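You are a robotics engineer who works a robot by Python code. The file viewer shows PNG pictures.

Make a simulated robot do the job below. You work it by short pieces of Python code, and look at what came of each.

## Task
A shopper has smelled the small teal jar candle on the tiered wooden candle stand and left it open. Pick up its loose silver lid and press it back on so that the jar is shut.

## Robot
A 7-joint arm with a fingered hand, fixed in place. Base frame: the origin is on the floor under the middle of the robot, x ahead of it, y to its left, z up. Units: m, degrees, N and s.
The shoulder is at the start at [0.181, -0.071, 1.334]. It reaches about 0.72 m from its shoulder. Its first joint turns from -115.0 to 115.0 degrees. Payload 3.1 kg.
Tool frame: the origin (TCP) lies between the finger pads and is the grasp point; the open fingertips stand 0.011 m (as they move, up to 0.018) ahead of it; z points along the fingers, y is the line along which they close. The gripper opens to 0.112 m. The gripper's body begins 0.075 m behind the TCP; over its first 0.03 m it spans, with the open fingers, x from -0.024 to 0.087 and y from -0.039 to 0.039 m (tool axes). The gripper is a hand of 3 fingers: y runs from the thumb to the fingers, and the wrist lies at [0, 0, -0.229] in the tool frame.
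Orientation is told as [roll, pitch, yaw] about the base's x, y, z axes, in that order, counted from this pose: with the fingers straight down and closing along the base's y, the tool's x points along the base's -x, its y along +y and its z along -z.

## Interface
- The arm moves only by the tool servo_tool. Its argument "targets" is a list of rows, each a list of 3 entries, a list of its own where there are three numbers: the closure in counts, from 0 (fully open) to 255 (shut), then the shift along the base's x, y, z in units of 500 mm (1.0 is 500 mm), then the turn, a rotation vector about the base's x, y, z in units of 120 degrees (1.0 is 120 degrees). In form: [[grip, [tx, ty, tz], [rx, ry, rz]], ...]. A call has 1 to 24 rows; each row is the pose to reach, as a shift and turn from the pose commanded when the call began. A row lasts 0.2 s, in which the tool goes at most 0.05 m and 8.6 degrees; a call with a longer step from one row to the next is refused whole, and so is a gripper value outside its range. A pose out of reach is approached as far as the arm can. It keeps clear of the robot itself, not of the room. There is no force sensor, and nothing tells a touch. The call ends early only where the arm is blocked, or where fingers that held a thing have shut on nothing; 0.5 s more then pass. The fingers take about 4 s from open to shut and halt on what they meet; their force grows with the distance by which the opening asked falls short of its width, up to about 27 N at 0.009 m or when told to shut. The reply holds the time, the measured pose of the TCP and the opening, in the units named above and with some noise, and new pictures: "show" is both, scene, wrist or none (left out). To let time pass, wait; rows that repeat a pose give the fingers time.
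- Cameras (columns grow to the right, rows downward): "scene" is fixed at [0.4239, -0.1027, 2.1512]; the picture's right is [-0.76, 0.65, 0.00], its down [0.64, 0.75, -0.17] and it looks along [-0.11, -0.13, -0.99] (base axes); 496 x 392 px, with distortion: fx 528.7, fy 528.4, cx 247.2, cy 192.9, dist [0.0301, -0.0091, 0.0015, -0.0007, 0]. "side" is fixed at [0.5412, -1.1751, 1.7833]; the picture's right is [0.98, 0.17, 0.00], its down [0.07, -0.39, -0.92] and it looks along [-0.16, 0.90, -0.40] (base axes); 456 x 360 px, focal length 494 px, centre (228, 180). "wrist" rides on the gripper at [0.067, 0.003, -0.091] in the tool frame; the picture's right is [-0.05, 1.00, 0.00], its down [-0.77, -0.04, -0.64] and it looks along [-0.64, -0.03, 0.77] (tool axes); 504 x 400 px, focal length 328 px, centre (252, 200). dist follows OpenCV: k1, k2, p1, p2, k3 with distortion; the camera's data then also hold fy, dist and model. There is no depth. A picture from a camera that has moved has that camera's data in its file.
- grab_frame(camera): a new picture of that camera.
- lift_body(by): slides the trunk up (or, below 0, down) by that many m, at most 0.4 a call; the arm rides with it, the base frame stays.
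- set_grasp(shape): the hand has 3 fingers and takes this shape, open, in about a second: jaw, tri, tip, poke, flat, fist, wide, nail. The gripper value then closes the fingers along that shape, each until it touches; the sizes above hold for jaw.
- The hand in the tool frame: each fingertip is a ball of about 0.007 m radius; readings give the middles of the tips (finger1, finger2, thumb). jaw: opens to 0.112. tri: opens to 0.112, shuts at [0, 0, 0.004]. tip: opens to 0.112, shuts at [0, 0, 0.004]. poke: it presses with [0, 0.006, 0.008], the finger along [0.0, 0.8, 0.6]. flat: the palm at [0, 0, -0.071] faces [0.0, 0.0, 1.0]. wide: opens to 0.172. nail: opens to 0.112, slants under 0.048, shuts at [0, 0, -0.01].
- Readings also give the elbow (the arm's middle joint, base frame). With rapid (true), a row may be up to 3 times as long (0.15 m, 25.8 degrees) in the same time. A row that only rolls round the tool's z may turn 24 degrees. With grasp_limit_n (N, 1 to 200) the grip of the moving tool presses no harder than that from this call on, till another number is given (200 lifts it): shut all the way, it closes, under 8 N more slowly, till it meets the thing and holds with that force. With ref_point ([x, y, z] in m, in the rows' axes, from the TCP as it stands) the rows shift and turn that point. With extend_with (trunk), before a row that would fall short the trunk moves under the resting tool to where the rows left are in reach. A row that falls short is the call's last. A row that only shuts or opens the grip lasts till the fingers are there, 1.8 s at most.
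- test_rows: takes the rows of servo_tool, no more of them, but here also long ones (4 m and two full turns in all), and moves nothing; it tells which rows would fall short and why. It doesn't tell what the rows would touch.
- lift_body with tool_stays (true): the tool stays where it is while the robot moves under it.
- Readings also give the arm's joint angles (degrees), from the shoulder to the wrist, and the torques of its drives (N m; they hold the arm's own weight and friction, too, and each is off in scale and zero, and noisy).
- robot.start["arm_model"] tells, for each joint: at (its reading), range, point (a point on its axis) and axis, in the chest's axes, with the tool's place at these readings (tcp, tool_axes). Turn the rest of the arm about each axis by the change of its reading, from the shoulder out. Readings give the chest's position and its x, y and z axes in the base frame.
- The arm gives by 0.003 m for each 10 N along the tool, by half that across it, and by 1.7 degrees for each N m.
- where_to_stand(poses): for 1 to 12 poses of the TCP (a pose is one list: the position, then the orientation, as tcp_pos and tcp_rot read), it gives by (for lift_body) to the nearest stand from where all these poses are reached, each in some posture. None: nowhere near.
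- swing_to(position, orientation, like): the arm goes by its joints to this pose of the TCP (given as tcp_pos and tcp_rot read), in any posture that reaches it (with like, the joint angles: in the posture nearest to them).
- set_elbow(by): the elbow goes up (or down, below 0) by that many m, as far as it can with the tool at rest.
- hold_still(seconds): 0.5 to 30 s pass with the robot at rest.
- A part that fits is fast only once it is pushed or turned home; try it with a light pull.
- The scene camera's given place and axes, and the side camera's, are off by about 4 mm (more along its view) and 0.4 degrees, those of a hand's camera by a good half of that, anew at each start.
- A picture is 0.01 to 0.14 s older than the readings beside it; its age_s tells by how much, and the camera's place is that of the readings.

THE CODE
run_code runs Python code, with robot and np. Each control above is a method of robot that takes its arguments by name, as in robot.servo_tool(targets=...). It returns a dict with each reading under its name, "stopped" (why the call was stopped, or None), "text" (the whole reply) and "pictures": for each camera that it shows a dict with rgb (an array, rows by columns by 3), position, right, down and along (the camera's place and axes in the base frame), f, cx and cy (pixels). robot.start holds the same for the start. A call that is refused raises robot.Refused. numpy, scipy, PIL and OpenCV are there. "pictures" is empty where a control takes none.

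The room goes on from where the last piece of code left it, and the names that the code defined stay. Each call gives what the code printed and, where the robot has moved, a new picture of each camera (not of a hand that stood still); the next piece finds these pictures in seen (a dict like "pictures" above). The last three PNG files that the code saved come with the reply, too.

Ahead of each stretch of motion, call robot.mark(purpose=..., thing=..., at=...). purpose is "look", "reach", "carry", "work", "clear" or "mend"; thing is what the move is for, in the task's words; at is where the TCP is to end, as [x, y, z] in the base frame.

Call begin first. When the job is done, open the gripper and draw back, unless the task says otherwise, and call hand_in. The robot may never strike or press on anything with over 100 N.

Request:
begin()

```text
The code runs in /workdir/runs/start0.
time: 0.0
tcp_pos: [0.3566, 0.0846, 1.4192]
tcp_rot: [0.0, 0.1, 0.0]
width: 0.112
shape: jaw
fingertips: [[0.0094, 0.0621, 0.005], [-0.0095, 0.0624, 0.0048], [0.0004, -0.0629, 0.0041]]
joint angles: [30.3, -71.9, -5.6, 89.6, 0.0, 96.0, -48.4]
joint torques: [0.05, 0.43, -4.68, -4.35, 0.0, 0.01, -0.04]
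elbow: [0.1888, -0.0662, 1.5927]
trunk travel left (down, up): [-0.931, 0.059]
chest position: [0.0012, 0.001, 1.3536]
chest axes: [[1.0, -0.0002, -0.0009], [0.0002, 1.0, -0.0007], [0.0009, 0.0007, 1.0]]
at 0 s; pictures: scene, wrist, side
```

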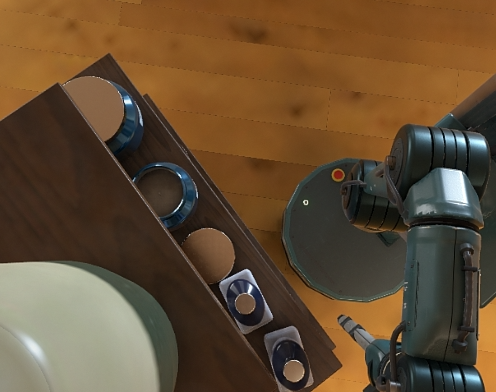

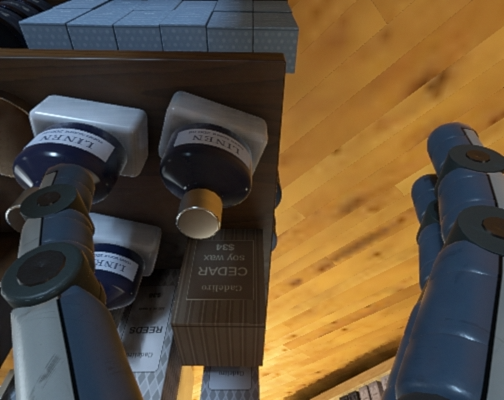

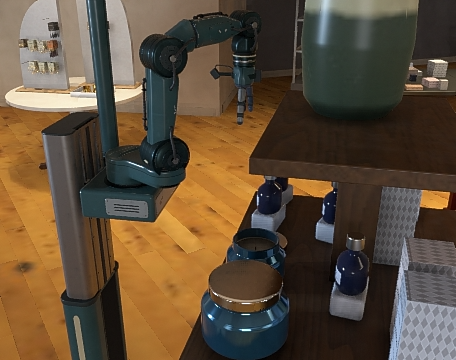

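```python
from PIL import Image
import cv2, json
S=robot.start
print({k:v for k,v in S.items() if k not in('pictures','text')})
for c,p in S['pictures'].items():
    print(c,{k:v for k,v in p.items() if k!='rgb'})
def up(rgb,box,s,name):
    im=Image.fromarray(rgb).crop(box); im=im.resize((im.width*s,im.height*s),Image.BICUBIC); im.save(name)
up(S['pictures']['scene']['rgb'],(100,130,300,330),5,'a.png')
up(S['pictures']['side']['rgb'],(170,160,370,360),5,'b.png')
up(S['pictures']['side']['rgb'],(0,0,456,360),2,'c.png')
```

```text
{'stopped': None, 'time': 0.0, 'tcp_pos': [0.3566, 0.0846, 1.4192], 'tcp_rot': [0.0, 0.1, 0.0], 'width': 0.112, 'shape': 'jaw', 'fingertips': [[0.0094, 0.0621, 0.005], [-0.0095, 0.0624, 0.0048], [0.0004, -0.0629, 0.0041]], 'joint angles': [30.3, -71.9, -5.6, 89.6, 0.0, 96.0, -48.4], 'joint torques': [0.05, 0.43, -4.68, -4.35, 0.0, 0.01, -0.04], 'elbow': [0.1888, -0.0662, 1.5927], 'trunk travel left (down, up)': [-0.931, 0.059], 'chest position': [0.0012, 0.001, 1.3536], 'chest axes': [[1.0, -0.0002, -0.0009], [0.0002, 1.0, -0.0007], [0.0009, 0.0007, 1.0]], 'arm_model': {'at': [30.27, -71.86, -5.56, 89.61, 0.0, 95.96, -48.39], 'range': [[-112.0, 112.0], [-135.0, 135.0], [-18.0, 155.0], [2.0, 147.0], [-164.0, 164.0], [-115.0, 115.0], [-172.0, 172.0]], 'point': [[0.0589, -0.0009, -0.0998], [0.1798, -0.0715, -0.0198], [0.1797, -0.0715, 0.0002], [0.1873, -0.0648, 0.2379], [0.2388, -0.0191, 0.2787], [0.3537, 0.0829, 0.2949], [0.3538, 0.0829, 0.2249]], 'axis': [[0.0009, 0.0007, -1.0], [0.0009, 0.0007, -1.0], [-0.6638, 0.7479, 0.0], [-0.6638, 0.7479, 0.0], [0.7438, 0.6602, 0.1048], [-0.6638, 0.7479, -0.0001], [0.0008, 0.0006, -1.0]], 'slides': [False, False, False, False, False, False, False], 'tcp': [0.3539, 0.083, 0.0662], 'tool_axes': [[-1.0, 0.0003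, -0.0008], [0.0003, 1.0, 0.0006], [0.0008, 0.0006, -1.0]]}}
scene {'position': array([ 0.4239, -0.1027,  2.1512]), 'right': array([-0.7638,  0.6455,  0.    ]), 'down': array([ 0.6366,  0.7533, -0.1651]), 'along': array([-0.1065, -0.1261, -0.9863]), 'f': 528.7, 'cx': 247.2, 'cy': 192.9, 'fy': 528.4, 'dist': array([ 0.0301, -0.0091,  0.0015, -0.0007,  0.    ]), 'model': 'radial', 'age_s': 0.092}
wrist {'position': array([0.2897, 0.0882, 1.5094]), 'right': array([ 0.0473,  0.9989, -0.0015]), 'down': array([ 0.7716, -0.0356,  0.6351]), 'along': array([ 0.6344, -0.0311, -0.7724]), 'f': 328.4, 'cx': 252.0, 'cy': 200.0, 'age_s': 0.077}
side {'position': array([ 0.5412, -1.1751,  1.7833]), 'right': array([0.9847, 0.1745, 0.    ]), 'down': array([ 0.0696, -0.3926, -0.9171]), 'along': array([-0.1601,  0.903 , -0.3987]), 'f': 494.5, 'cx': 228.0, 'cy': 180.0, 'age_s': 0.068}
at 0 s; pictures: a.png, b.png, c.png
```

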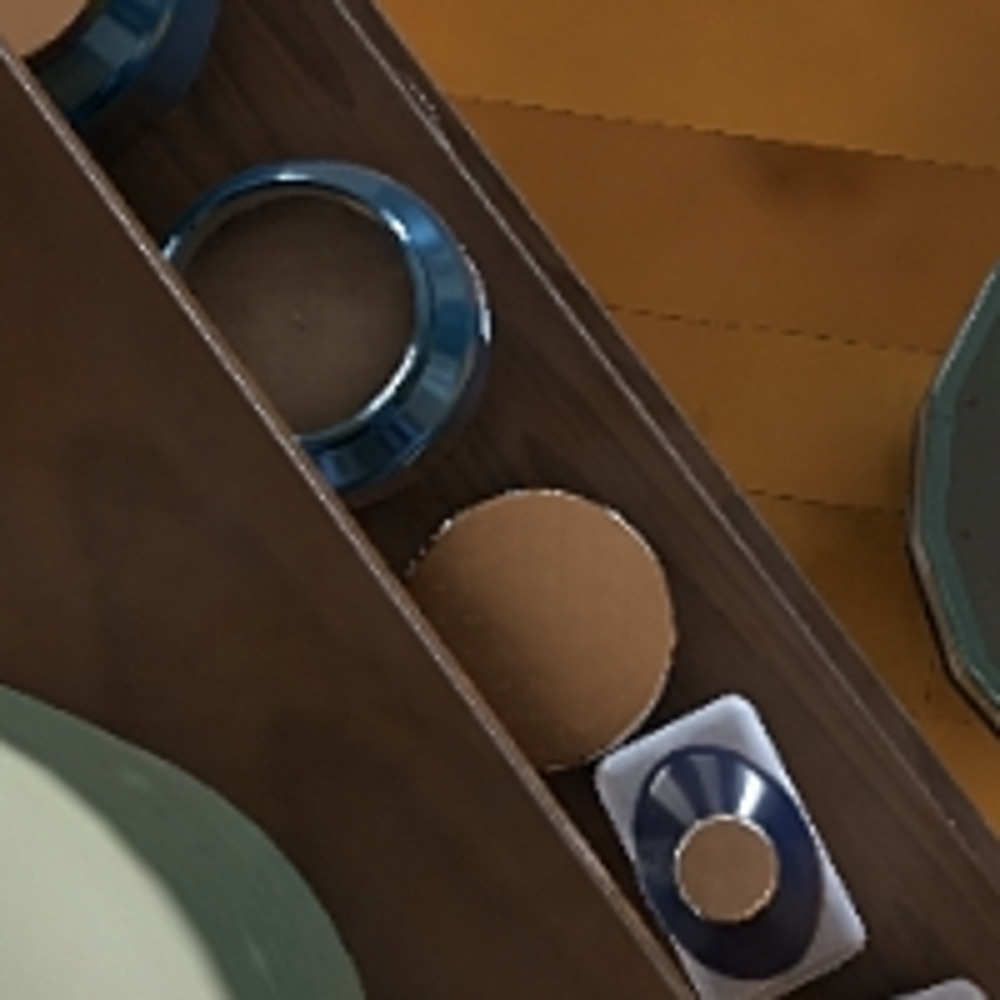

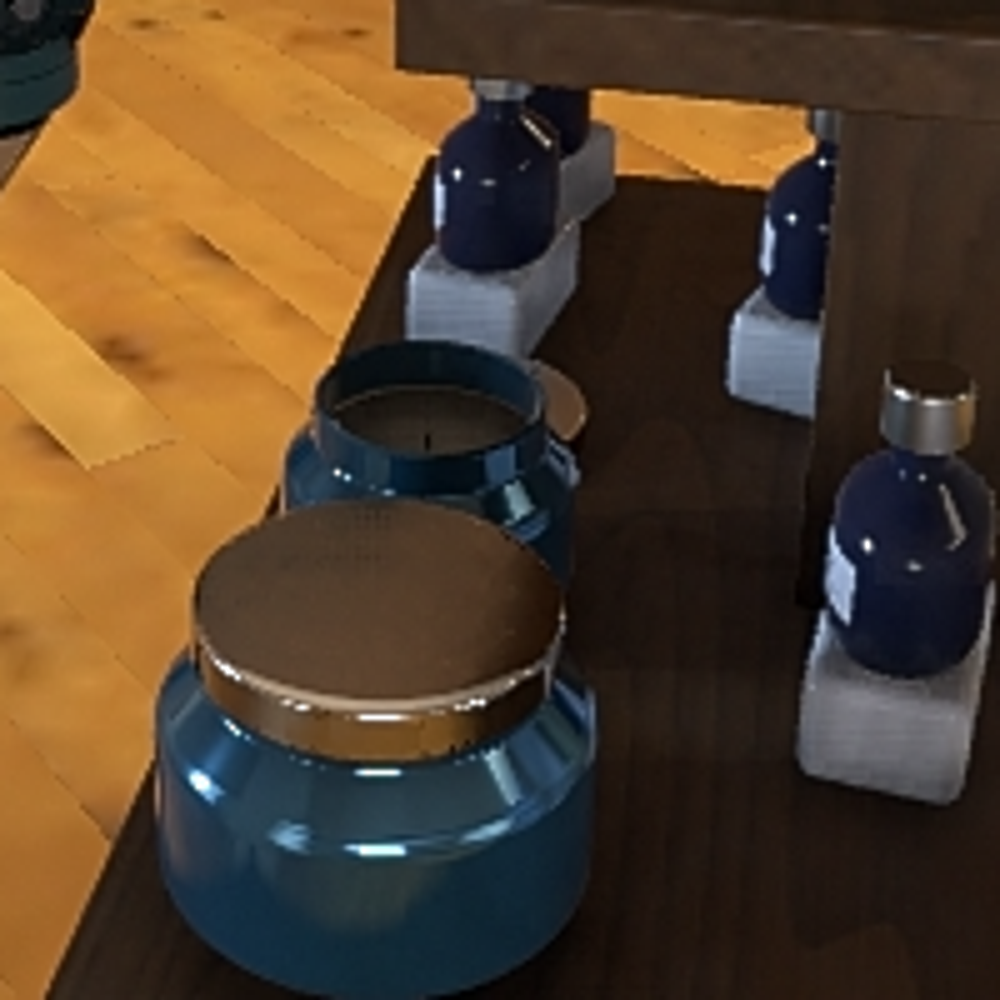

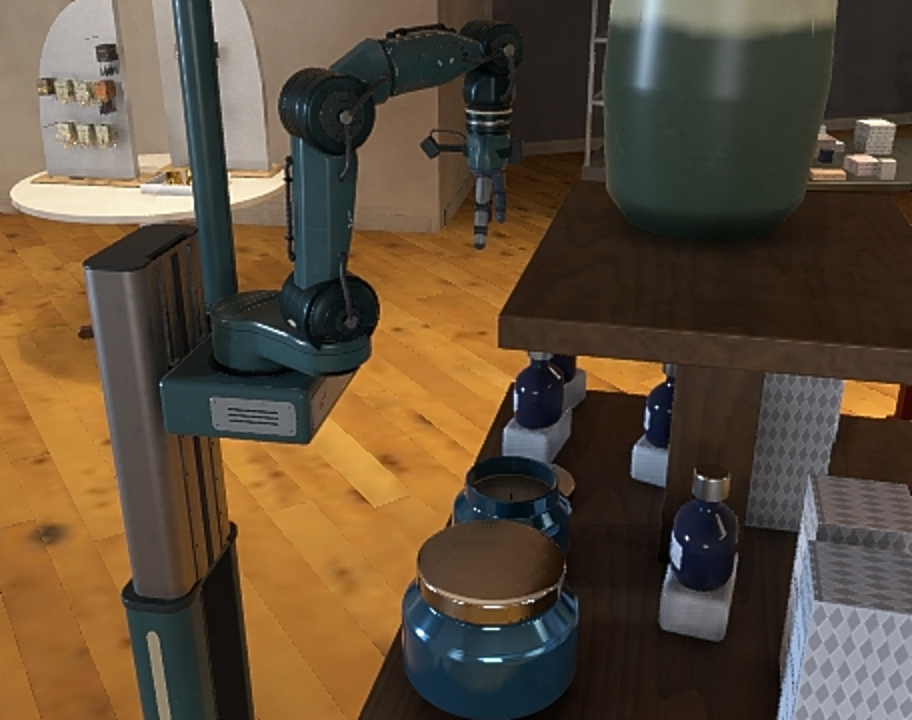

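```python
P=S['pictures']
def ray(p,u,v):
    if 'dist' in p:
        K=np.array([[p['f'],0,p['cx']],[0,p['fy'],p['cy']],[0,0,1]])
        x,y=cv2.undistortPoints(np.array([[[u,v]]],float),K,np.array(p['dist'],float))[0,0]
    else: x,y=(u-p['cx'])/p['f'],(v-p['cy'])/p['f']
    d=np.array(p['along'])+x*np.array(p['right'])+y*np.array(p['down'])
    return np.array(p['position'],float),d/np.linalg.norm(d)
def proj(p,X):
    X=np.atleast_2d(X)-p['position']
    z=X@p['along']; x=X@p['right']/z; y=X@p['down']/z
    if 'dist' in p:
        k1,k2,p1,p2,k3=p['dist']; r=x*x+y*y; s=1+k1*r+k2*r*r+k3*r**3
        x,y=x*s+2*p1*x*y+p2*(r+2*x*x), y*s+p1*(r+2*y*y)+2*p2*x*y
    return np.stack([p['cx']+p['f']*x,p['cy']+p.get('fy',p['f'])*y],1)
def tri(*obs):
    A=np.zeros((3,3));b=np.zeros(3);R=[ray(*o) for o in obs]
    for o,d in R:
        M=np.eye(3)-np.outer(d,d);A+=M;b+=M@o
    X=np.linalg.solve(A,b)
    return X.round(4),[round(float(np.linalg.norm(np.cross(X-o,d))),4) for o,d in R]
def onz(p,u,v,z):
    o,d=ray(p,u,v); return (o+d*(z-o[2])/d[2]).round(4)
sc,sd,wr=P['scene'],P['side'],P['wrist']
print('wick',tri((sc,100+297/5,130+319/5),(sd,170+428/5,160+440/5)))
print('bottle cap1',tri((sc,100+727/5,130+868/5),(wr,14,217)))
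print('bottle cap2',tri((sc,293.5,371),(wr,198,222)))
print('top tier corner',tri((sc,59,83),(sd,249.5,157.5)))
print('mid tier corner',tri((sc,342,366),(wr,285,53)), tri((sc,342,366),(sd,170+432/5,160+157/5)))
def avg(c,n=8):
    fs=[robot.grab_frame(camera=c) for i in range(n)]
    return fs
f=robot.grab_frame(camera='scene'); print(f.keys())
up(sc['rgb'],(0,0,496,392),2,'a.png');up(wr['rgb'],(0,0,504,400),2,'b.png')
```

```text
wick (array([ 0.4442, -0.3129,  1.2563]), [0.001, 0.001])
bottle cap1 (array([ 0.4424, -0.0832,  1.3388]), [0.006, 0.006])
bottle cap2 (array([0.4554, 0.0406, 1.3317]), [0.0007, 0.0007])
top tier corner (array([ 0.4464, -0.4497,  1.5044]), [0.0007, 0.0007])
mid tier corner (array([0.3889, 0.1191, 1.157 ]), [0.0027, 0.0027]) (array([0.3933, 0.1158, 1.1837]), [0.0023, 0.0023])
dict_keys(['stopped', 'text', 'taken', 'pictures'])
at 0 s; pictures: a.png, b.png
```

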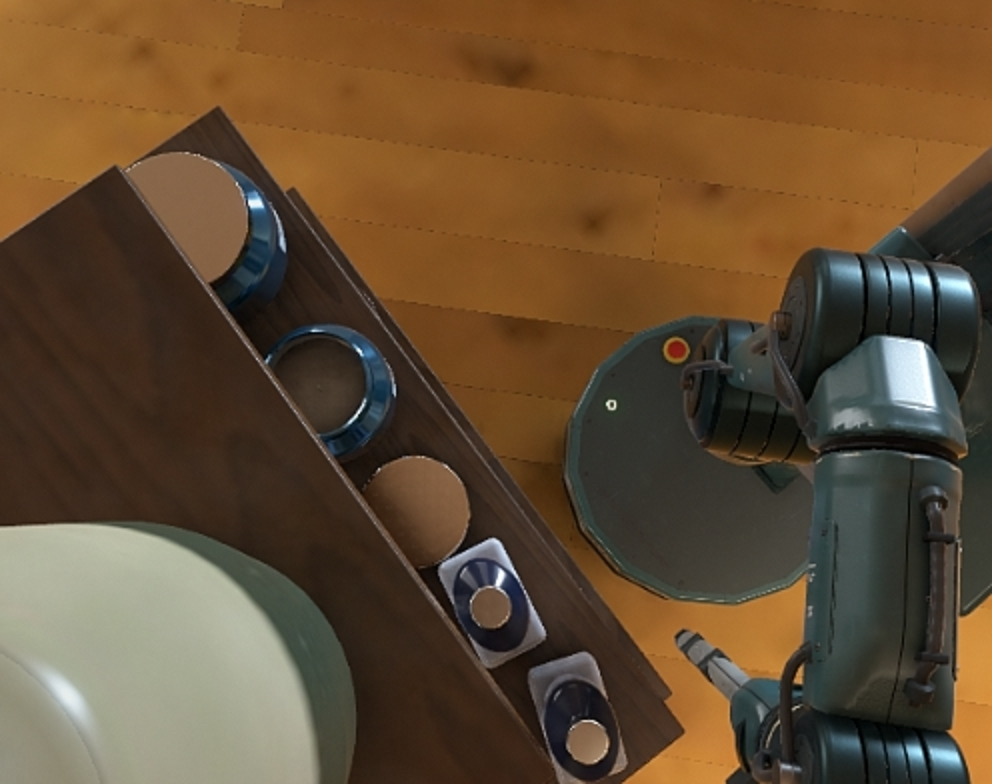

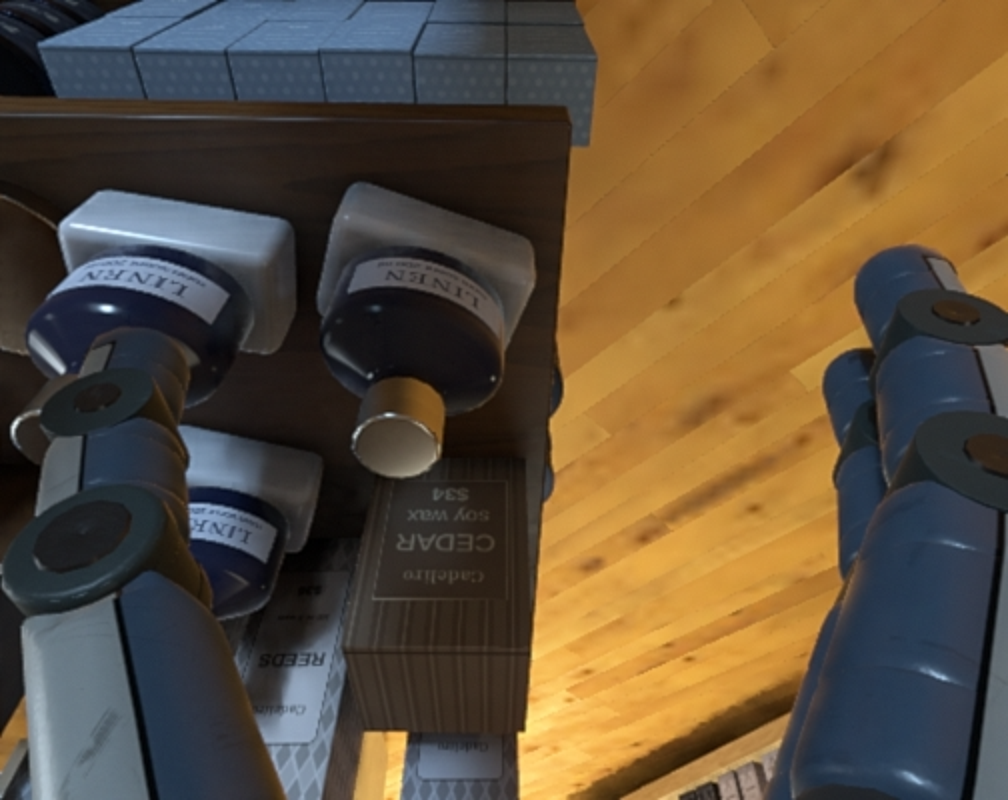

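```python
def avg(c,n=8):
    fs=[robot.grab_frame(camera=c)['pictures'][c] for i in range(n)]
    p=dict(fs[-1]); p['rgb']=np.mean([f['rgb'].astype(float) for f in fs],0).round().astype(np.uint8)
    for k in('position','right','down','along'): p[k]=np.mean([f[k] for f in fs],0)
    return p
sc=avg('scene');sd=avg('side');wr=avg('wrist')
from PIL import ImageDraw
def view(p,box,s,name,curves=(),gamma=0.7,grid=10):
    rgb=(255*(p['rgb']/255.)**gamma).astype(np.uint8)
    im=Image.fromarray(rgb).crop(box); im=im.resize((im.width*s,im.height*s),Image.BICUBIC)
    d=ImageDraw.Draw(im)
    if grid:
      for u in range((box[0]//grid+1)*grid,box[2],grid):
        x=(u-box[0]+.5)*s; d.line([(x,0),(x,8)],fill='yellow'); d.text((x+2,8),str(u),fill='yellow')
      for v in range((box[1]//grid+1)*grid,box[3],grid):
        y=(v-box[1]+.5)*s; d.line([(0,y),(8,y)],fill='yellow'); d.text((10,y-4),str(v),fill='yellow')
    for c,col in curves:
        uv=(proj(p,c)-box[:2])*s
        for x,y in uv: d.ellipse([x-1,y-1,x+1,y+1],fill=col)
    im.save(name)
view(sc,(120,150,220,250),10,'a.png')
view(sc,(170,215,290,335),8,'b.png')
view(sd,(215,200,305,290),11,'c.png')
```

```text
at 0 s; pictures: a.png, b.png, c.png
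```

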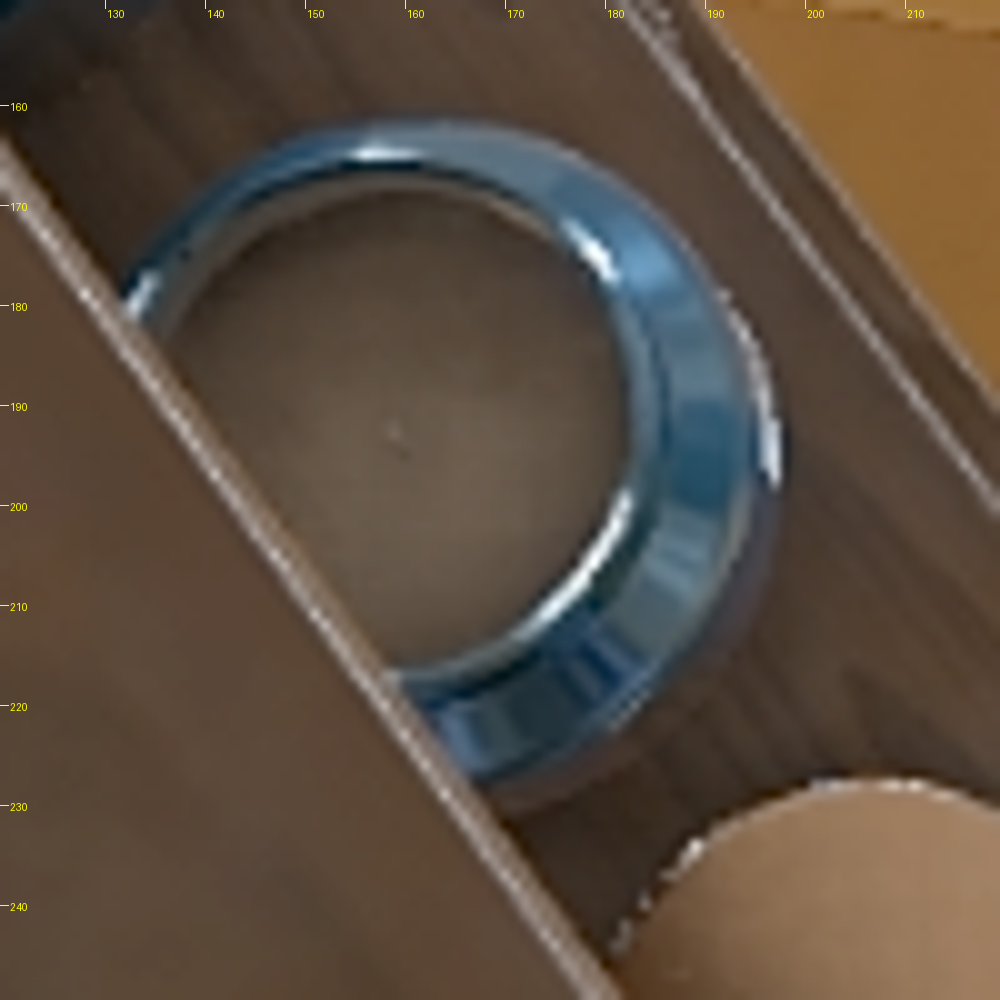

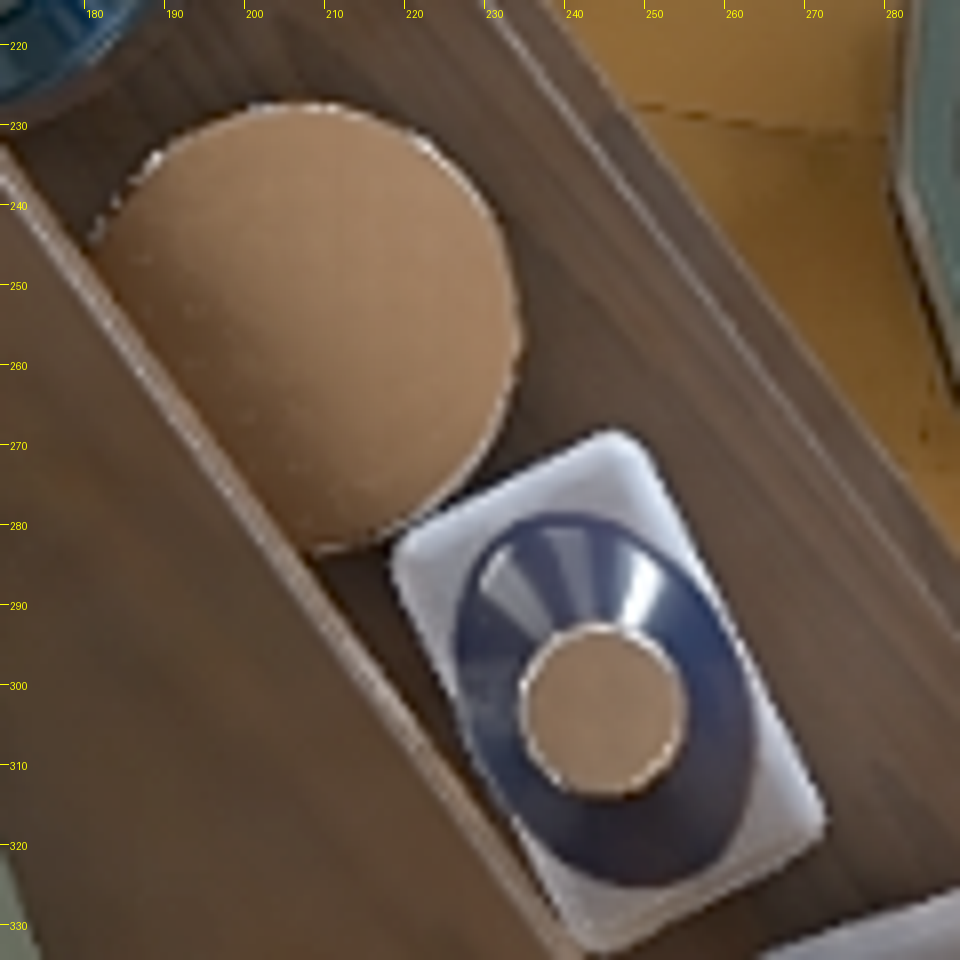

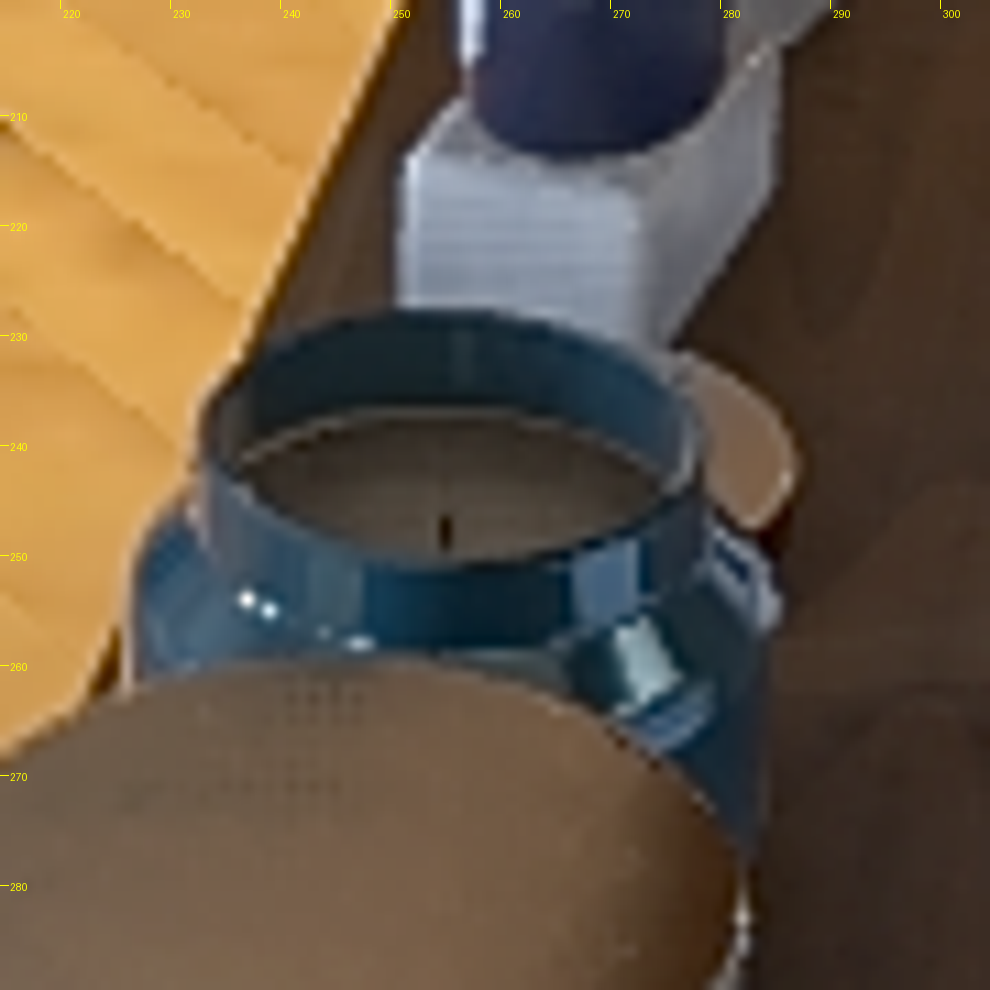

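```python
from scipy.optimize import least_squares
def circ(c,r,n=120):
    t=np.linspace(0,2*np.pi,n,endpoint=False); return np.array(c)+r*np.stack([np.cos(t),np.sin(t),0*t],1)
def pts(box,s,L): return np.array(L,float)/s+np.array(box[:2])
def onzz(p,u,v,z):
    o,d=ray(p,u,v); return (o+d*(z-o[2])/d[2])
def fitc(obs,x0,fixz=None):
    def res(q):
        C=circ([q[0],q[1],q[2] if fixz is None else fixz],q[3],720); out=[]
        for p,U in obs:
            uv=proj(p,C); T=np.roll(uv,-1,0)-np.roll(uv,1,0); T/=np.linalg.norm(T,axis=1)[:,None]
            for u in U:
                i=np.argmin(((uv-u)**2).sum(1)); e=u-uv[i]; out.append(e[0]*T[i,1]-e[1]*T[i,0])
        return np.array(out)
    r=least_squares(res,x0,diff_step=1e-4,x_scale=0.01); return r.x.round(4),np.round(np.sqrt((r.fun**2).mean()),2)
jsd=pts((215,200),11,[(200,430),(250,355),(340,320),(450,309),(560,326),(660,375),(702,440),(660,518),(560,556),(460,567),(350,556),(250,510)])
jsc=pts((120,150),10,[(150,330),(200,250),(290,192),(390,173),(490,195),(580,260),(640,360),(648,440),(625,540),(560,625),(480,668),(400,682)])
print('jar mouth',fitc([(sd,jsd),(sc,jsc)],[.444,-.313,1.27,.045]))
lsc=pts((170,215),8,[(90,240),(150,158),(220,115),(300,101),(380,118),(450,165),(505,245),(522,335),(500,425),(450,495),(390,535),(320,554)])
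lsd=pts((215,200),11,[(680,352),(740,378),(785,420),(800,460),(785,505),(755,528)])
print('lid',fitc([(sd,lsd),(sc,lsc)],[.45,-.19,1.2,.05]))
for z in (1.18,1.2,1.22): print(fitc([(sc,lsc)],[.45,-.19,1.2,.05],z))
# stone block corners
print('block',tri((sc,170+395/8,215+545/8),(sd,215+640/11,200+195/11)),tri((sc,170+625/8,215+425/8),(sd,215+405/11,200+150/11)))
for u in [(385,545),(625,420),(830,825),(590,960)]: print(onz(sc,*pts((170,215),8,u),1.225))
print('top edge',[onz(sc,u,v,1.504) for u,v in [(59,83),(120,164),(181.5,250),(242,334),(276,391)]])
print('mid edge',[onz(sc,u,v,1.18) for u,v in [(109,53),(183,150),(220,201),(342,366)]])
print('top tier far corner',onz(sd,287,91,1.504))
o,d=ray(sd,249.5,173.5); print('underside',o+d*(-0.4497-o[1])/d[1])
print('big jar lid',tri((sc,92,109),(sd,170+380/5,160+600/5)))
print(robot.start['text'])
```

```text
jar mouth (array([ 0.4442, -0.3108,  1.2751,  0.0448]), np.float64(0.61))
lid (array([ 0.4513, -0.1837,  1.1992,  0.0512]), np.float64(0.51))
(array([ 0.4503, -0.1852,  1.2   ,  0.0515]), np.float64(0.15))
(array([ 0.4498, -0.1835,  1.2   ,  0.0504]), np.float64(0.15))
(array([ 0.4493, -0.1818,  1.2   ,  0.0494]), np.float64(0.15))
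block (array([ 0.4636, -0.1312,  1.2328]), [0.0015, 0.0015]) (array([ 0.4102, -0.1187,  1.2327]), [0.0021, 0.0021])
[ 0.464 -0.133  1.225]
[ 0.4073 -0.1199  1.225 ]
[ 0.429  -0.0265  1.225 ]
[ 0.486  -0.0383  1.225 ]
top edge [array([ 0.4457, -0.45  ,  1.504 ]), array([ 0.4518, -0.3161,  1.504 ]), array([ 0.4606, -0.1832,  1.504 ]), array([ 0.4681, -0.0599,  1.504 ]), array([0.4791, 0.0145, 1.504 ])]
mid edge [array([ 0.3459, -0.6107,  1.18  ]), array([ 0.3585, -0.3678,  1.18  ]), array([ 0.3675, -0.2478,  1.18  ]), array([0.3908, 0.1164, 1.18  ])]
top tier far corner [0.4753 0.0137 1.504 ]
underside [ 0.44756764 -0.4497      1.47702306]
big jar lid (array([ 0.444 , -0.4874,  1.299 ]), [0.0059, 0.0059])
time: 0.0
tcp_pos: [0.3566, 0.0846, 1.4192]
tcp_rot: [0.0, 0.1, 0.0]
width: 0.112
shape: jaw
fingertips: [[0.0094, 0.0621, 0.005], [-0.0095, 0.0624, 0.0048], [0.0004, -0.0629, 0.0041]]
joint angles: [30.3, -71.9, -5.6, 89.6, 0.0, 96.0, -48.4]
joint torques: [0.05, 0.43, -4.68, -4.35, 0.0, 0.01, -0.04]
elbow: [0.1888, -0.0662, 1.5927]
trunk travel left (down, up): [-0.931, 0.059]
chest position: [0.0012, 0.001, 1.3536]
chest axes: [[1.0, -0.0002, -0.0009], [0.0002, 1.0, -0.0007], [0.0009, 0.0007, 1.0]]
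at 0 s; pictures: none, as the robot has not moved
```

```python
from scipy.spatial.transform import Rotation as Rot
R0=np.diag([-1.,1,-1])
def Rof(rpy): return Rot.from_euler('xyz',rpy,degrees=True).as_matrix()@R0
def rpyof(R): return Rot.from_matrix(R@R0.T).as_euler('xyz',degrees=True)
p0=np.array(S['tcp_pos'])
g=np.array([[x,0,z] for x in np.arange(-.06,.101,.02) for z in np.arange(-.28,.021,.02)])
view(sd,(195,0,285,135),8,'a.png',[(p0+g@R0.T,'red'),(p0[None],'lime')])
view(sc,(320,290,496,392),6,'b.png')
view(wr,(0,0,504,400),2,'c.png',[(circ([.45,-.1835,1.2],.0504),'red'),(circ([.45,-.1835,1.18],.0504),'lime'),(p0+np.array(S['fingertips'])@R0.T,'yellow')],grid=50)
```

```text
at 0 s; pictures: a.png, b.png, c.png
```

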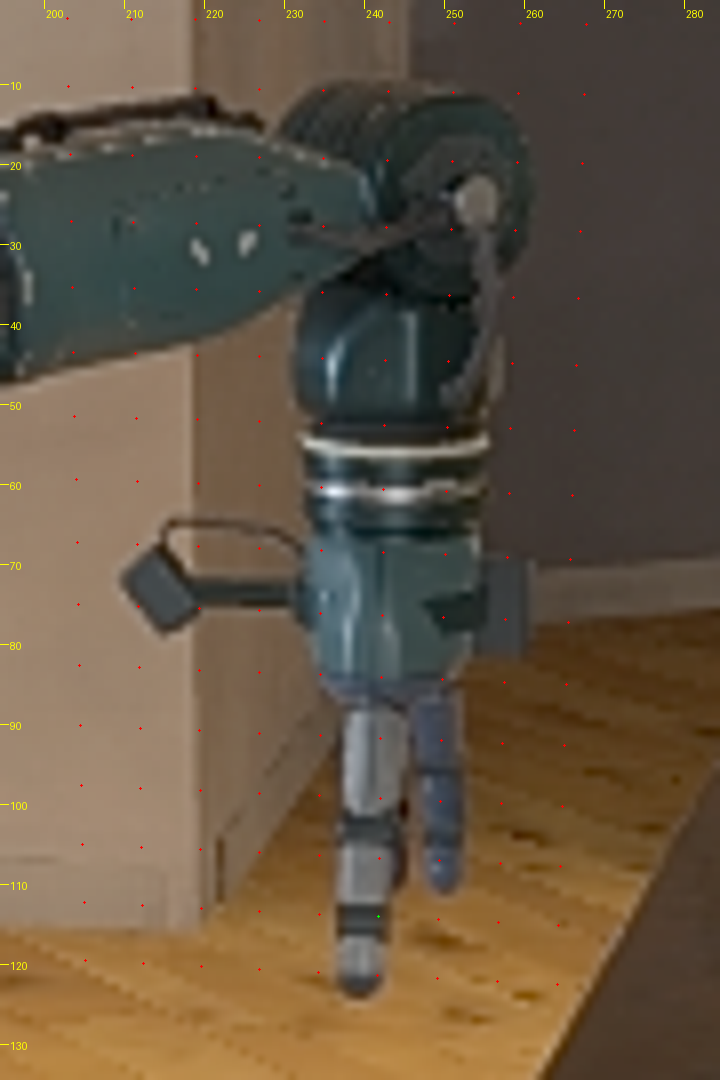

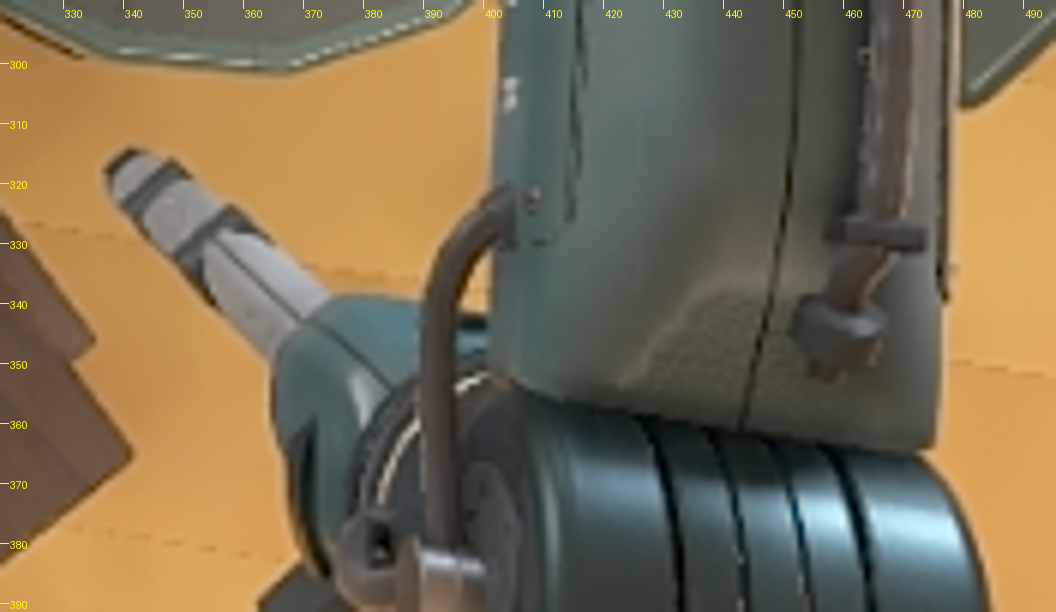

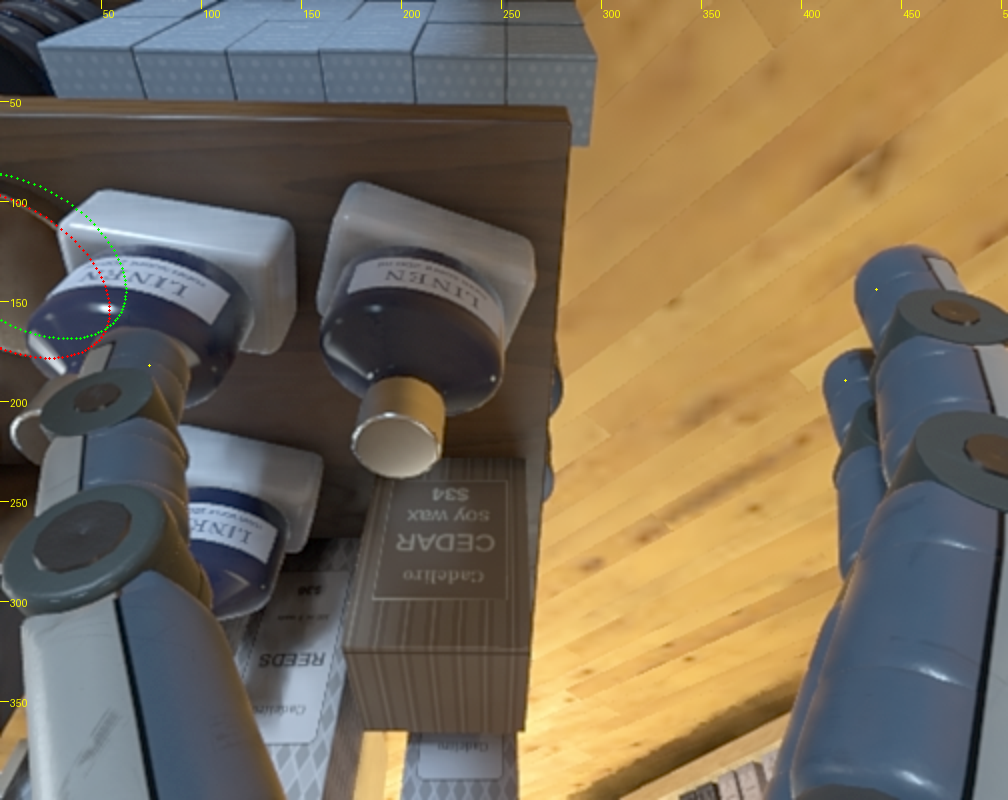

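```python
view(wr,(0,70,100,190),9,'a.png',[(circ([.45,-.1835,1.2],.0504),'red'),(circ([.45,-.1835,1.18],.0504),'lime')],gamma=.5)
view(sd,(235,165,355,255),9,'b.png',gamma=.5)
print('lump',tri((sc,367,392),(sd,257,75)))
print('corner',tri((sc,342,366),(wr,285.5,61),(sd,256.4,191.4)))
def Rg(phi,th):
    # thumb toward azimuth phi, wrist leaning toward phi+90 by th
    a=np.radians(phi);t=np.radians(th)
    y=-np.array([np.cos(a),np.sin(a),0]); l=np.array([-np.sin(a),np.cos(a),0])
    z=-(l*np.sin(t)+np.array([0,0,1])*np.cos(t)); return np.stack([np.cross(y,z),y,z],1)
poses=[[.45,-.1835,1.195,*rpyof(Rg(145,16))],[.42,-.2,1.33,*rpyof(Rg(145,16))],[.444,-.311,1.28,*rpyof(Rg(90,16))],[.444,-.311,1.31,*rpyof(Rg(90,16))]]
print(np.round(poses,2))
print(robot.where_to_stand(poses=[list(map(float,p)) for p in poses]))
```

```text
lump (array([0.397 , 0.0763, 1.5272]), [0.0029, 0.0029])
corner (array([0.3915, 0.1161, 1.1821]), [0.0007, 0.0035, 0.0042])
[[   0.45   -0.18    1.2    -0.     16.   -125.  ]
 [   0.42   -0.2     1.33   -0.     16.   -125.  ]
 [   0.44   -0.31    1.28    0.     16.    180.  ]
 [   0.44   -0.31    1.31    0.     16.    180.  ]]
{'stopped': None, 'text': 'by: 0.0', 'by': 0.0, 'pictures': {}}
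at 0 s; pictures: scene, wrist, side, a.png, b.png
```

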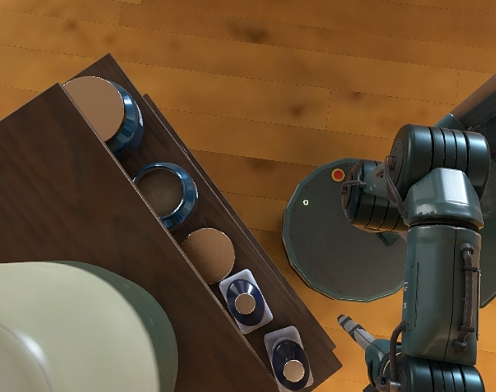

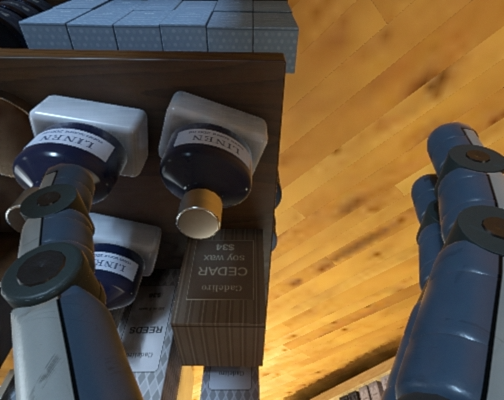

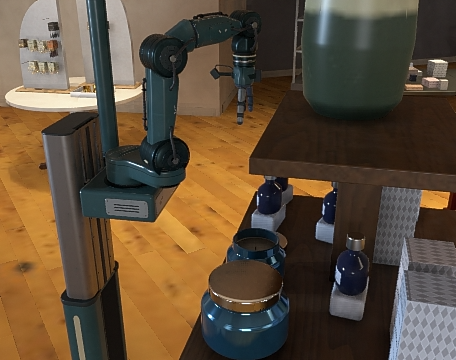

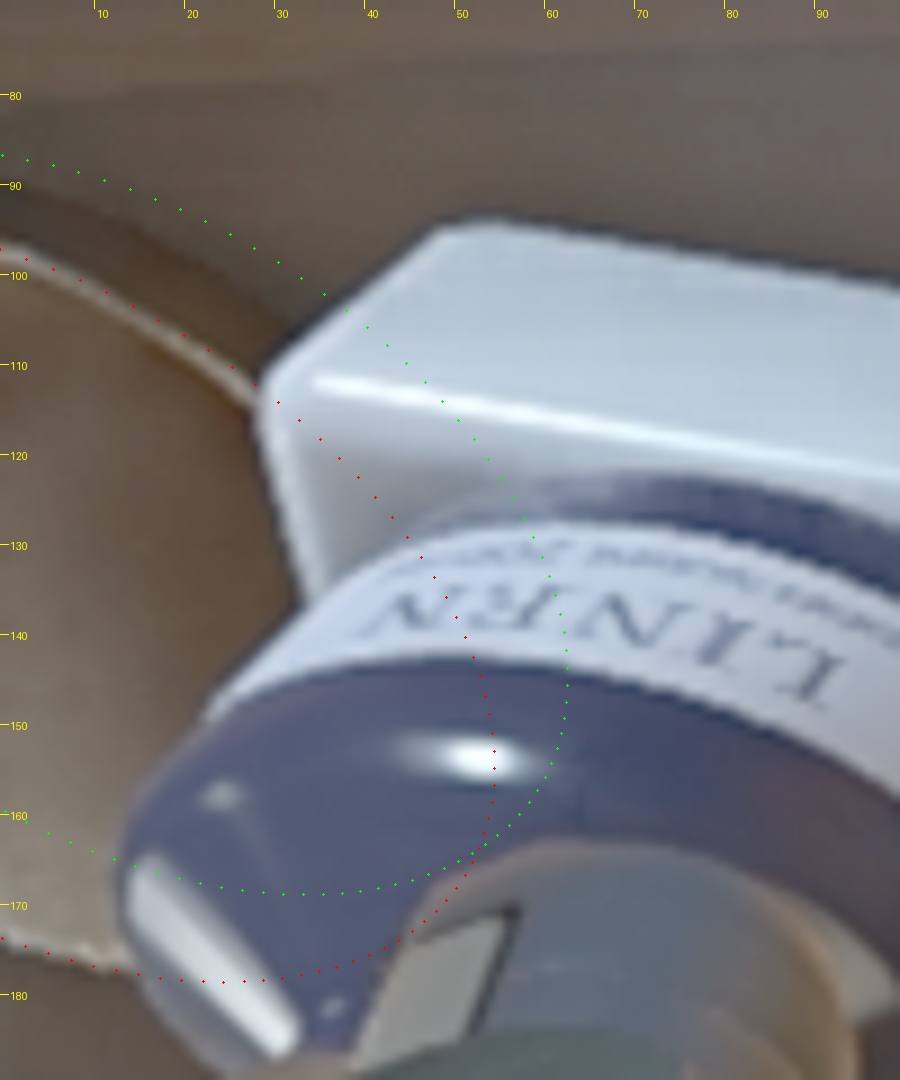

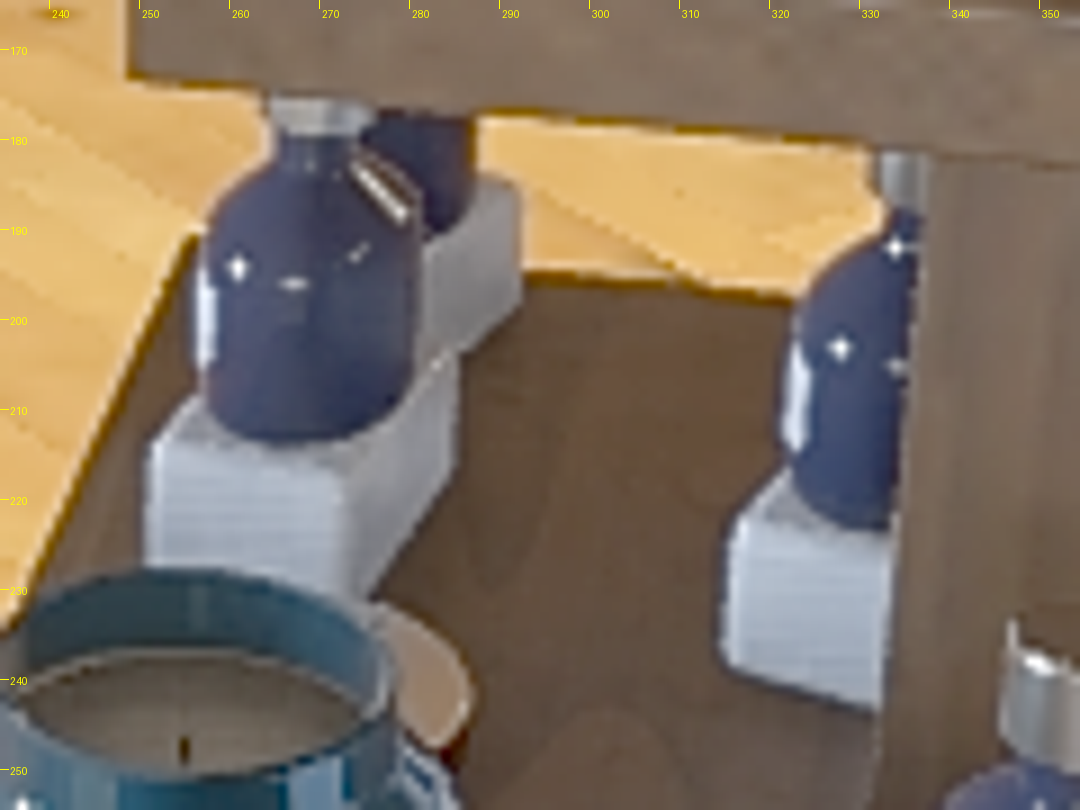

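```python
from scipy.interpolate import PchipInterpolator
from scipy.spatial.transform import Slerp
cmd={'p':np.array(S['tcp_pos']),'R':Rof([0,0,0])}
def path(way,step=0.03,astep=7.0,ease=True):
    # way: list of (p,R); smooth path from the commanded pose
    Ps=np.array([cmd['p']]+[w[0] for w in way],float); Rs=Rot.from_matrix([cmd['R']]+[w[1] for w in way])
    seg=[max(np.linalg.norm(Ps[i+1]-Ps[i])/step,np.degrees((Rs[i+1]*Rs[i].inv()).magnitude())/astep,1e-3) for i in range(len(way))]
    T=np.r_[0,np.cumsum(seg)]; n=int(np.ceil(T[-1]))+(1 if ease else 0)
    w=np.ones(n)
    if ease and n>2: w[0]=w[-1]=.5
    t=np.minimum(np.cumsum(w)/w.sum()*T[-1],T[-1])
    return list(zip(PchipInterpolator(T,Ps)(t),Slerp(T,Rs)(t).as_matrix()))
def rows(pl,grip):
    g=grip if hasattr(grip,'__len__') else [grip]*len(pl)
    return [[int(gi),((p-cmd['p'])/.5).tolist(),(Rot.from_matrix(R@cmd['R'].T).as_rotvec(degrees=True)/120).tolist()] for gi,(p,R) in zip(g,pl)]
log=[]
def go(pl,grip,**kw):
    r=robot.servo_tool(targets=rows(pl,grip),**kw); cmd['p'],cmd['R']=np.array(pl[-1][0]),pl[-1][1]
    log.append(r); print(r['text']); print('cmd',cmd['p'].round(4),rpyof(cmd['R']).round(1),'stopped',r['stopped']); return r
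JAR=np.array([.4442,-.3108]); LID=np.array([.450,-.1835])
def sdbox(X,c,h,yaw):
    q=np.abs((X-c)@Rot.from_euler('z',yaw,degrees=True).as_matrix())-h
    return np.linalg.norm(np.maximum(q,0),axis=1)+np.minimum(q.max(1),0)
def sdcyl(X,c,r,z0,z1):
    q=np.stack([np.linalg.norm(X[:,:2]-c,axis=1)-r,np.abs(X[:,2]-(z0+z1)/2)-(z1-z0)/2],1)
    return np.linalg.norm(np.maximum(q,0),axis=1)+np.minimum(q.max(1),0)
OBS={'tier':lambda X:sdbox(X,[.459+.2,-.218-.0125,1.4905],[.2,.235,.014],-3.6),
 'block':lambda X:sdbox(X,[.4466,-.0795,1.209],[.03,.049,.025],-13),
 'bottle':lambda X:np.minimum(sdcyl(X,[.447,-.08],.041,1.23,1.295),sdcyl(X,[.447,-.08],.017,1.29,1.335)),
 'bottle2':lambda X:np.minimum(sdcyl(X,[.455,.04],.041,1.23,1.295),sdcyl(X,[.455,.04],.017,1.29,1.335)),
 'jar':lambda X:np.minimum(sdcyl(X,JAR,.058,1.18,1.252),sdcyl(X,JAR,.046,1.25,1.276)),
 'big':lambda X:sdcyl(X,[.44,-.485],.075,1.18,1.305)}
def hand(open_y=.063,lid=False):
    L=[]
    for x,s in((.01,1),(-.01,1),(0,-1)):
        for t in np.linspace(0,1,4): L.append([x,s*open_y,.004-.03*t,.008+.002*t])
        for t in np.linspace(0,1,5): L.append([x,s*(open_y+(0.028-open_y)*t),-.026-.05*t,.011])
    for y in(-.015,0,.015):
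        for z in(-.09,-.11): L.append([0,y,z,.027])
    for z in(-.13,-.15,-.17,-.19): L.append([0,0,z,.032])
    L+= [[0,0,-.229,.045],[.073,.003,-.099,.022],[.045,0,-.1,.012],[.06,0,-.12,.008],[-.04,-.005,-.105,.02]]
    if lid:
        for X in circ([0,0,0],.047,24): L.append([*(Rot.from_euler('y',14,degrees=True).as_matrix()@X+[0,0,.006]),.006])
    return np.array(L)
def clear(pl,**kw):
    H=hand(**kw)
    for p,R in pl:
        X=p+H[:,:3]@R.T
        print(p.round(3),rpyof(R).round(0),{k:round(float((f(X)-H[:,3]).min()),3) for k,f in OBS.items() if (f(X)-H[:,3]).min()<.04})
RG=Rg(138,14)
print(RG@Rot.from_euler('y',14,degrees=True).as_matrix())
pl=path([([.365,-.19,1.365],RG),([.425,-.187,1.255],RG),([.449,-.1845,1.217],RG),([.45,-.1835,1.199],RG)])
clear(pl)
pl=path([([.365,-.19,1.365],RG)],astep=7.5)
print(len(pl)); print(robot.test_rows(targets=rows(pl+[(np.array([.425,-.187,1.255]),RG),(np.array([.45,-.1835,1.199]),RG),(np.array([.42,-.19,1.3]),RG),(np.array([.444,-.311,1.3]),Rg(95,14))],0))['text'])
```

```text
[[ 0.59080726  0.74314483  0.31413779]
 [ 0.65615793 -0.66913061  0.34888536]
 [ 0.46947156  0.         -0.88294759]]
[0.357 0.072 1.419] [ 0.  0. -3.] {}
[0.357 0.047 1.419] [  1.   1. -10.] {}
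[0.357 0.023 1.418] [  2.   1. -17.] {}
[ 0.357 -0.     1.418] [  3.   2. -23.] {}
[ 0.357 -0.022  1.417] [  3.   3. -30.] {}
[ 0.357 -0.043  1.415] [  4.   3. -37.] {}
[ 0.357 -0.062  1.414] [  4.   4. -44.] {}
[ 0.358 -0.08   1.412] [  4.   5. -50.] {}
[ 0.358 -0.097  1.41 ] [  4.   6. -57.] {}
[ 0.358 -0.113  1.408] [  5.   7. -64.] {}
[ 0.359 -0.127  1.405] [  5.   8. -70.] {}
[ 0.359 -0.14   1.402] [  4.   9. -77.] {}
[ 0.36  -0.151  1.398] [  4.   9. -84.] {}
[ 0.36  -0.161  1.395] [  4.  10. -91.] {}
[ 0.361 -0.17   1.391] [  3.  11. -98.] {}
[ 0.361 -0.177  1.386] [   3.   12. -104.] {}
[ 0.362 -0.183  1.382] [   2.   12. -111.] {}
[ 0.363 -0.187  1.376] [   2.   13. -118.] {}
[ 0.364 -0.189  1.371] [   1.   14. -125.] {}
[ 0.365 -0.19   1.365] [   0.   14. -132.] {}
[ 0.371 -0.19   1.351] [   0.   14. -132.] {'tier': 0.038}
[ 0.385 -0.189  1.325] [   0.   14. -132.] {'tier': 0.036}
[ 0.402 -0.188  1.294] [   0.   14. -132.] {'jar': 0.022}
[ 0.42  -0.187  1.264] [   0.   14. -132.] {'tier': 0.031, 'jar': 0.011}
[ 0.437 -0.186  1.239] [   0.   14. -132.] {'tier': 0.015, 'block': 0.019, 'bottle': 0.035, 'jar': 0.01}
[ 0.449 -0.184  1.214] [   0.   14. -132.] {'tier': 0.017, 'block': 0.013, 'bottle': 0.029, 'jar': 0.014}
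[ 0.45  -0.184  1.199] [   0.   14. -132.] {'tier': 0.027, 'block': 0.012, 'bottle': 0.02, 'jar': 0.015}
19
every row is in reach
fingertips at the last pose, as now bent (base frame): [[0.459, -0.372, 1.298], [0.439, -0.374, 1.293], [0.438, -0.249, 1.297]]
at 0 s; pictures: scene, wrist, side
```

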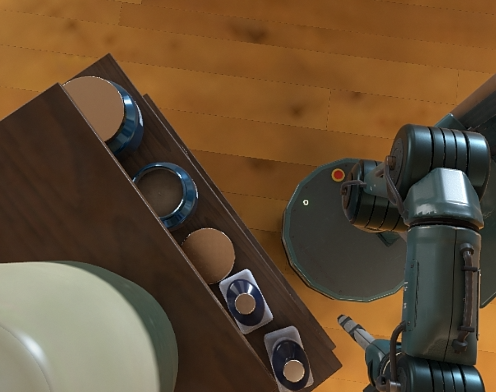

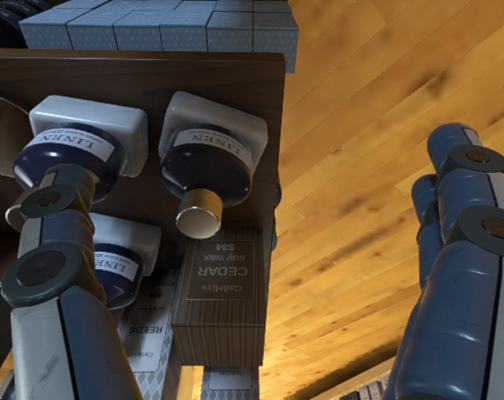

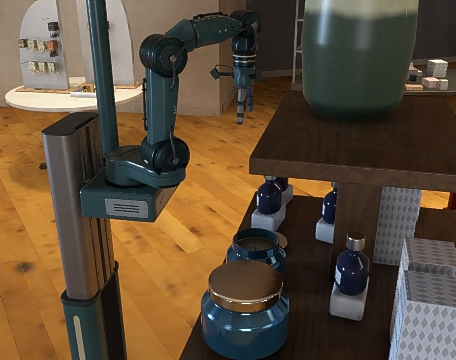

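```python
W0=wr
RA=Slerp([0,1],Rot.from_matrix([cmd['R'],RG]))(.56).as_matrix()
full=path([([.36,-.155,1.395],RA),([.40,-.18,1.30],RG)],astep=7.5,step=.035)
clear(full)
robot.mark(purpose='reach',thing='silver lid',at=[.45,-.1835,1.199])
k=int(np.argmin([np.linalg.norm(p-[.36,-.155,1.395]) for p,R in full]))+1
r=go(full[:k],0); rest=full[k:]
W1=avg('wrist',6)
view(W1,(0,0,504,400),2,'a.png',[(circ([.45,-.1835,1.2],.0504),'red'),(circ([*JAR,1.275],.0448),'lime')],grid=50)
```

```text
[0.357 0.067 1.419] [ 0.  0. -4.] {}
[0.357 0.033 1.419] [  1.   1. -11.] {}
[0.357 0.    1.417] [  2.   1. -18.] {}
[ 0.357 -0.03   1.416] [  3.   2. -25.] {}
[ 0.357 -0.059  1.414] [  3.   3. -33.] {}
[ 0.358 -0.084  1.411] [  4.   4. -40.] {}
[ 0.358 -0.107  1.408] [  4.   5. -47.] {}
[ 0.359 -0.126  1.405] [  4.   6. -55.] {}
[ 0.359 -0.14   1.401] [  5.   6. -62.] {}
[ 0.36  -0.151  1.397] [  5.   7. -69.] {}
[ 0.36  -0.157  1.393] [  4.   8. -76.] {}
[ 0.363 -0.162  1.386] [  4.   9. -84.] {}
[ 0.366 -0.167  1.377] [  4.  10. -91.] {}
[ 0.371 -0.171  1.366] [  3.  11. -98.] {}
[ 0.376 -0.174  1.353] [   3.   12. -106.] {}
[ 0.383 -0.177  1.339] [   2.   13. -113.] {}
[ 0.389 -0.179  1.324] [   1.   13. -121.] {}
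[ 0.396 -0.18   1.308] [   0.   14. -128.] {'jar': 0.039}
[ 0.4  -0.18  1.3 ] [   0.   14. -132.] {'jar': 0.032}
time: 3.2
tcp_pos: [0.3592, -0.1572, 1.3931]
tcp_rot: [4.3, 8.6, -76.3]
width: 0.112
shape: jaw
fingertips: [[0.0094, 0.0621, 0.005], [-0.0095, 0.0624, 0.0048], [0.0004, -0.0629, 0.0041]]
joint angles: [67.2, -51.7, -4.1, 95.6, 9.6, 88.9, -29.0]
joint torques: [0.17, 0.38, -5.05, -4.26, 0.11, 0.04, -0.03]
elbow: [0.1311, -0.1318, 1.5908]
joints allow a turn about the tool's z of: [220.0, -140.0]
trunk travel left (down, up): [-0.931, 0.059]
chest position: [0.0001, -0.0007, 1.3534]
chest axes: [[1.0, 0.0, -0.0003], [0.0, 1.0, 0.0004], [0.0003, -0.0004, 1.0]]
cmd [ 0.3604 -0.1572  1.393 ] [  4.5   8.4 -76.4] stopped None
at 3 s; pictures: scene, wrist, side, a.png
```

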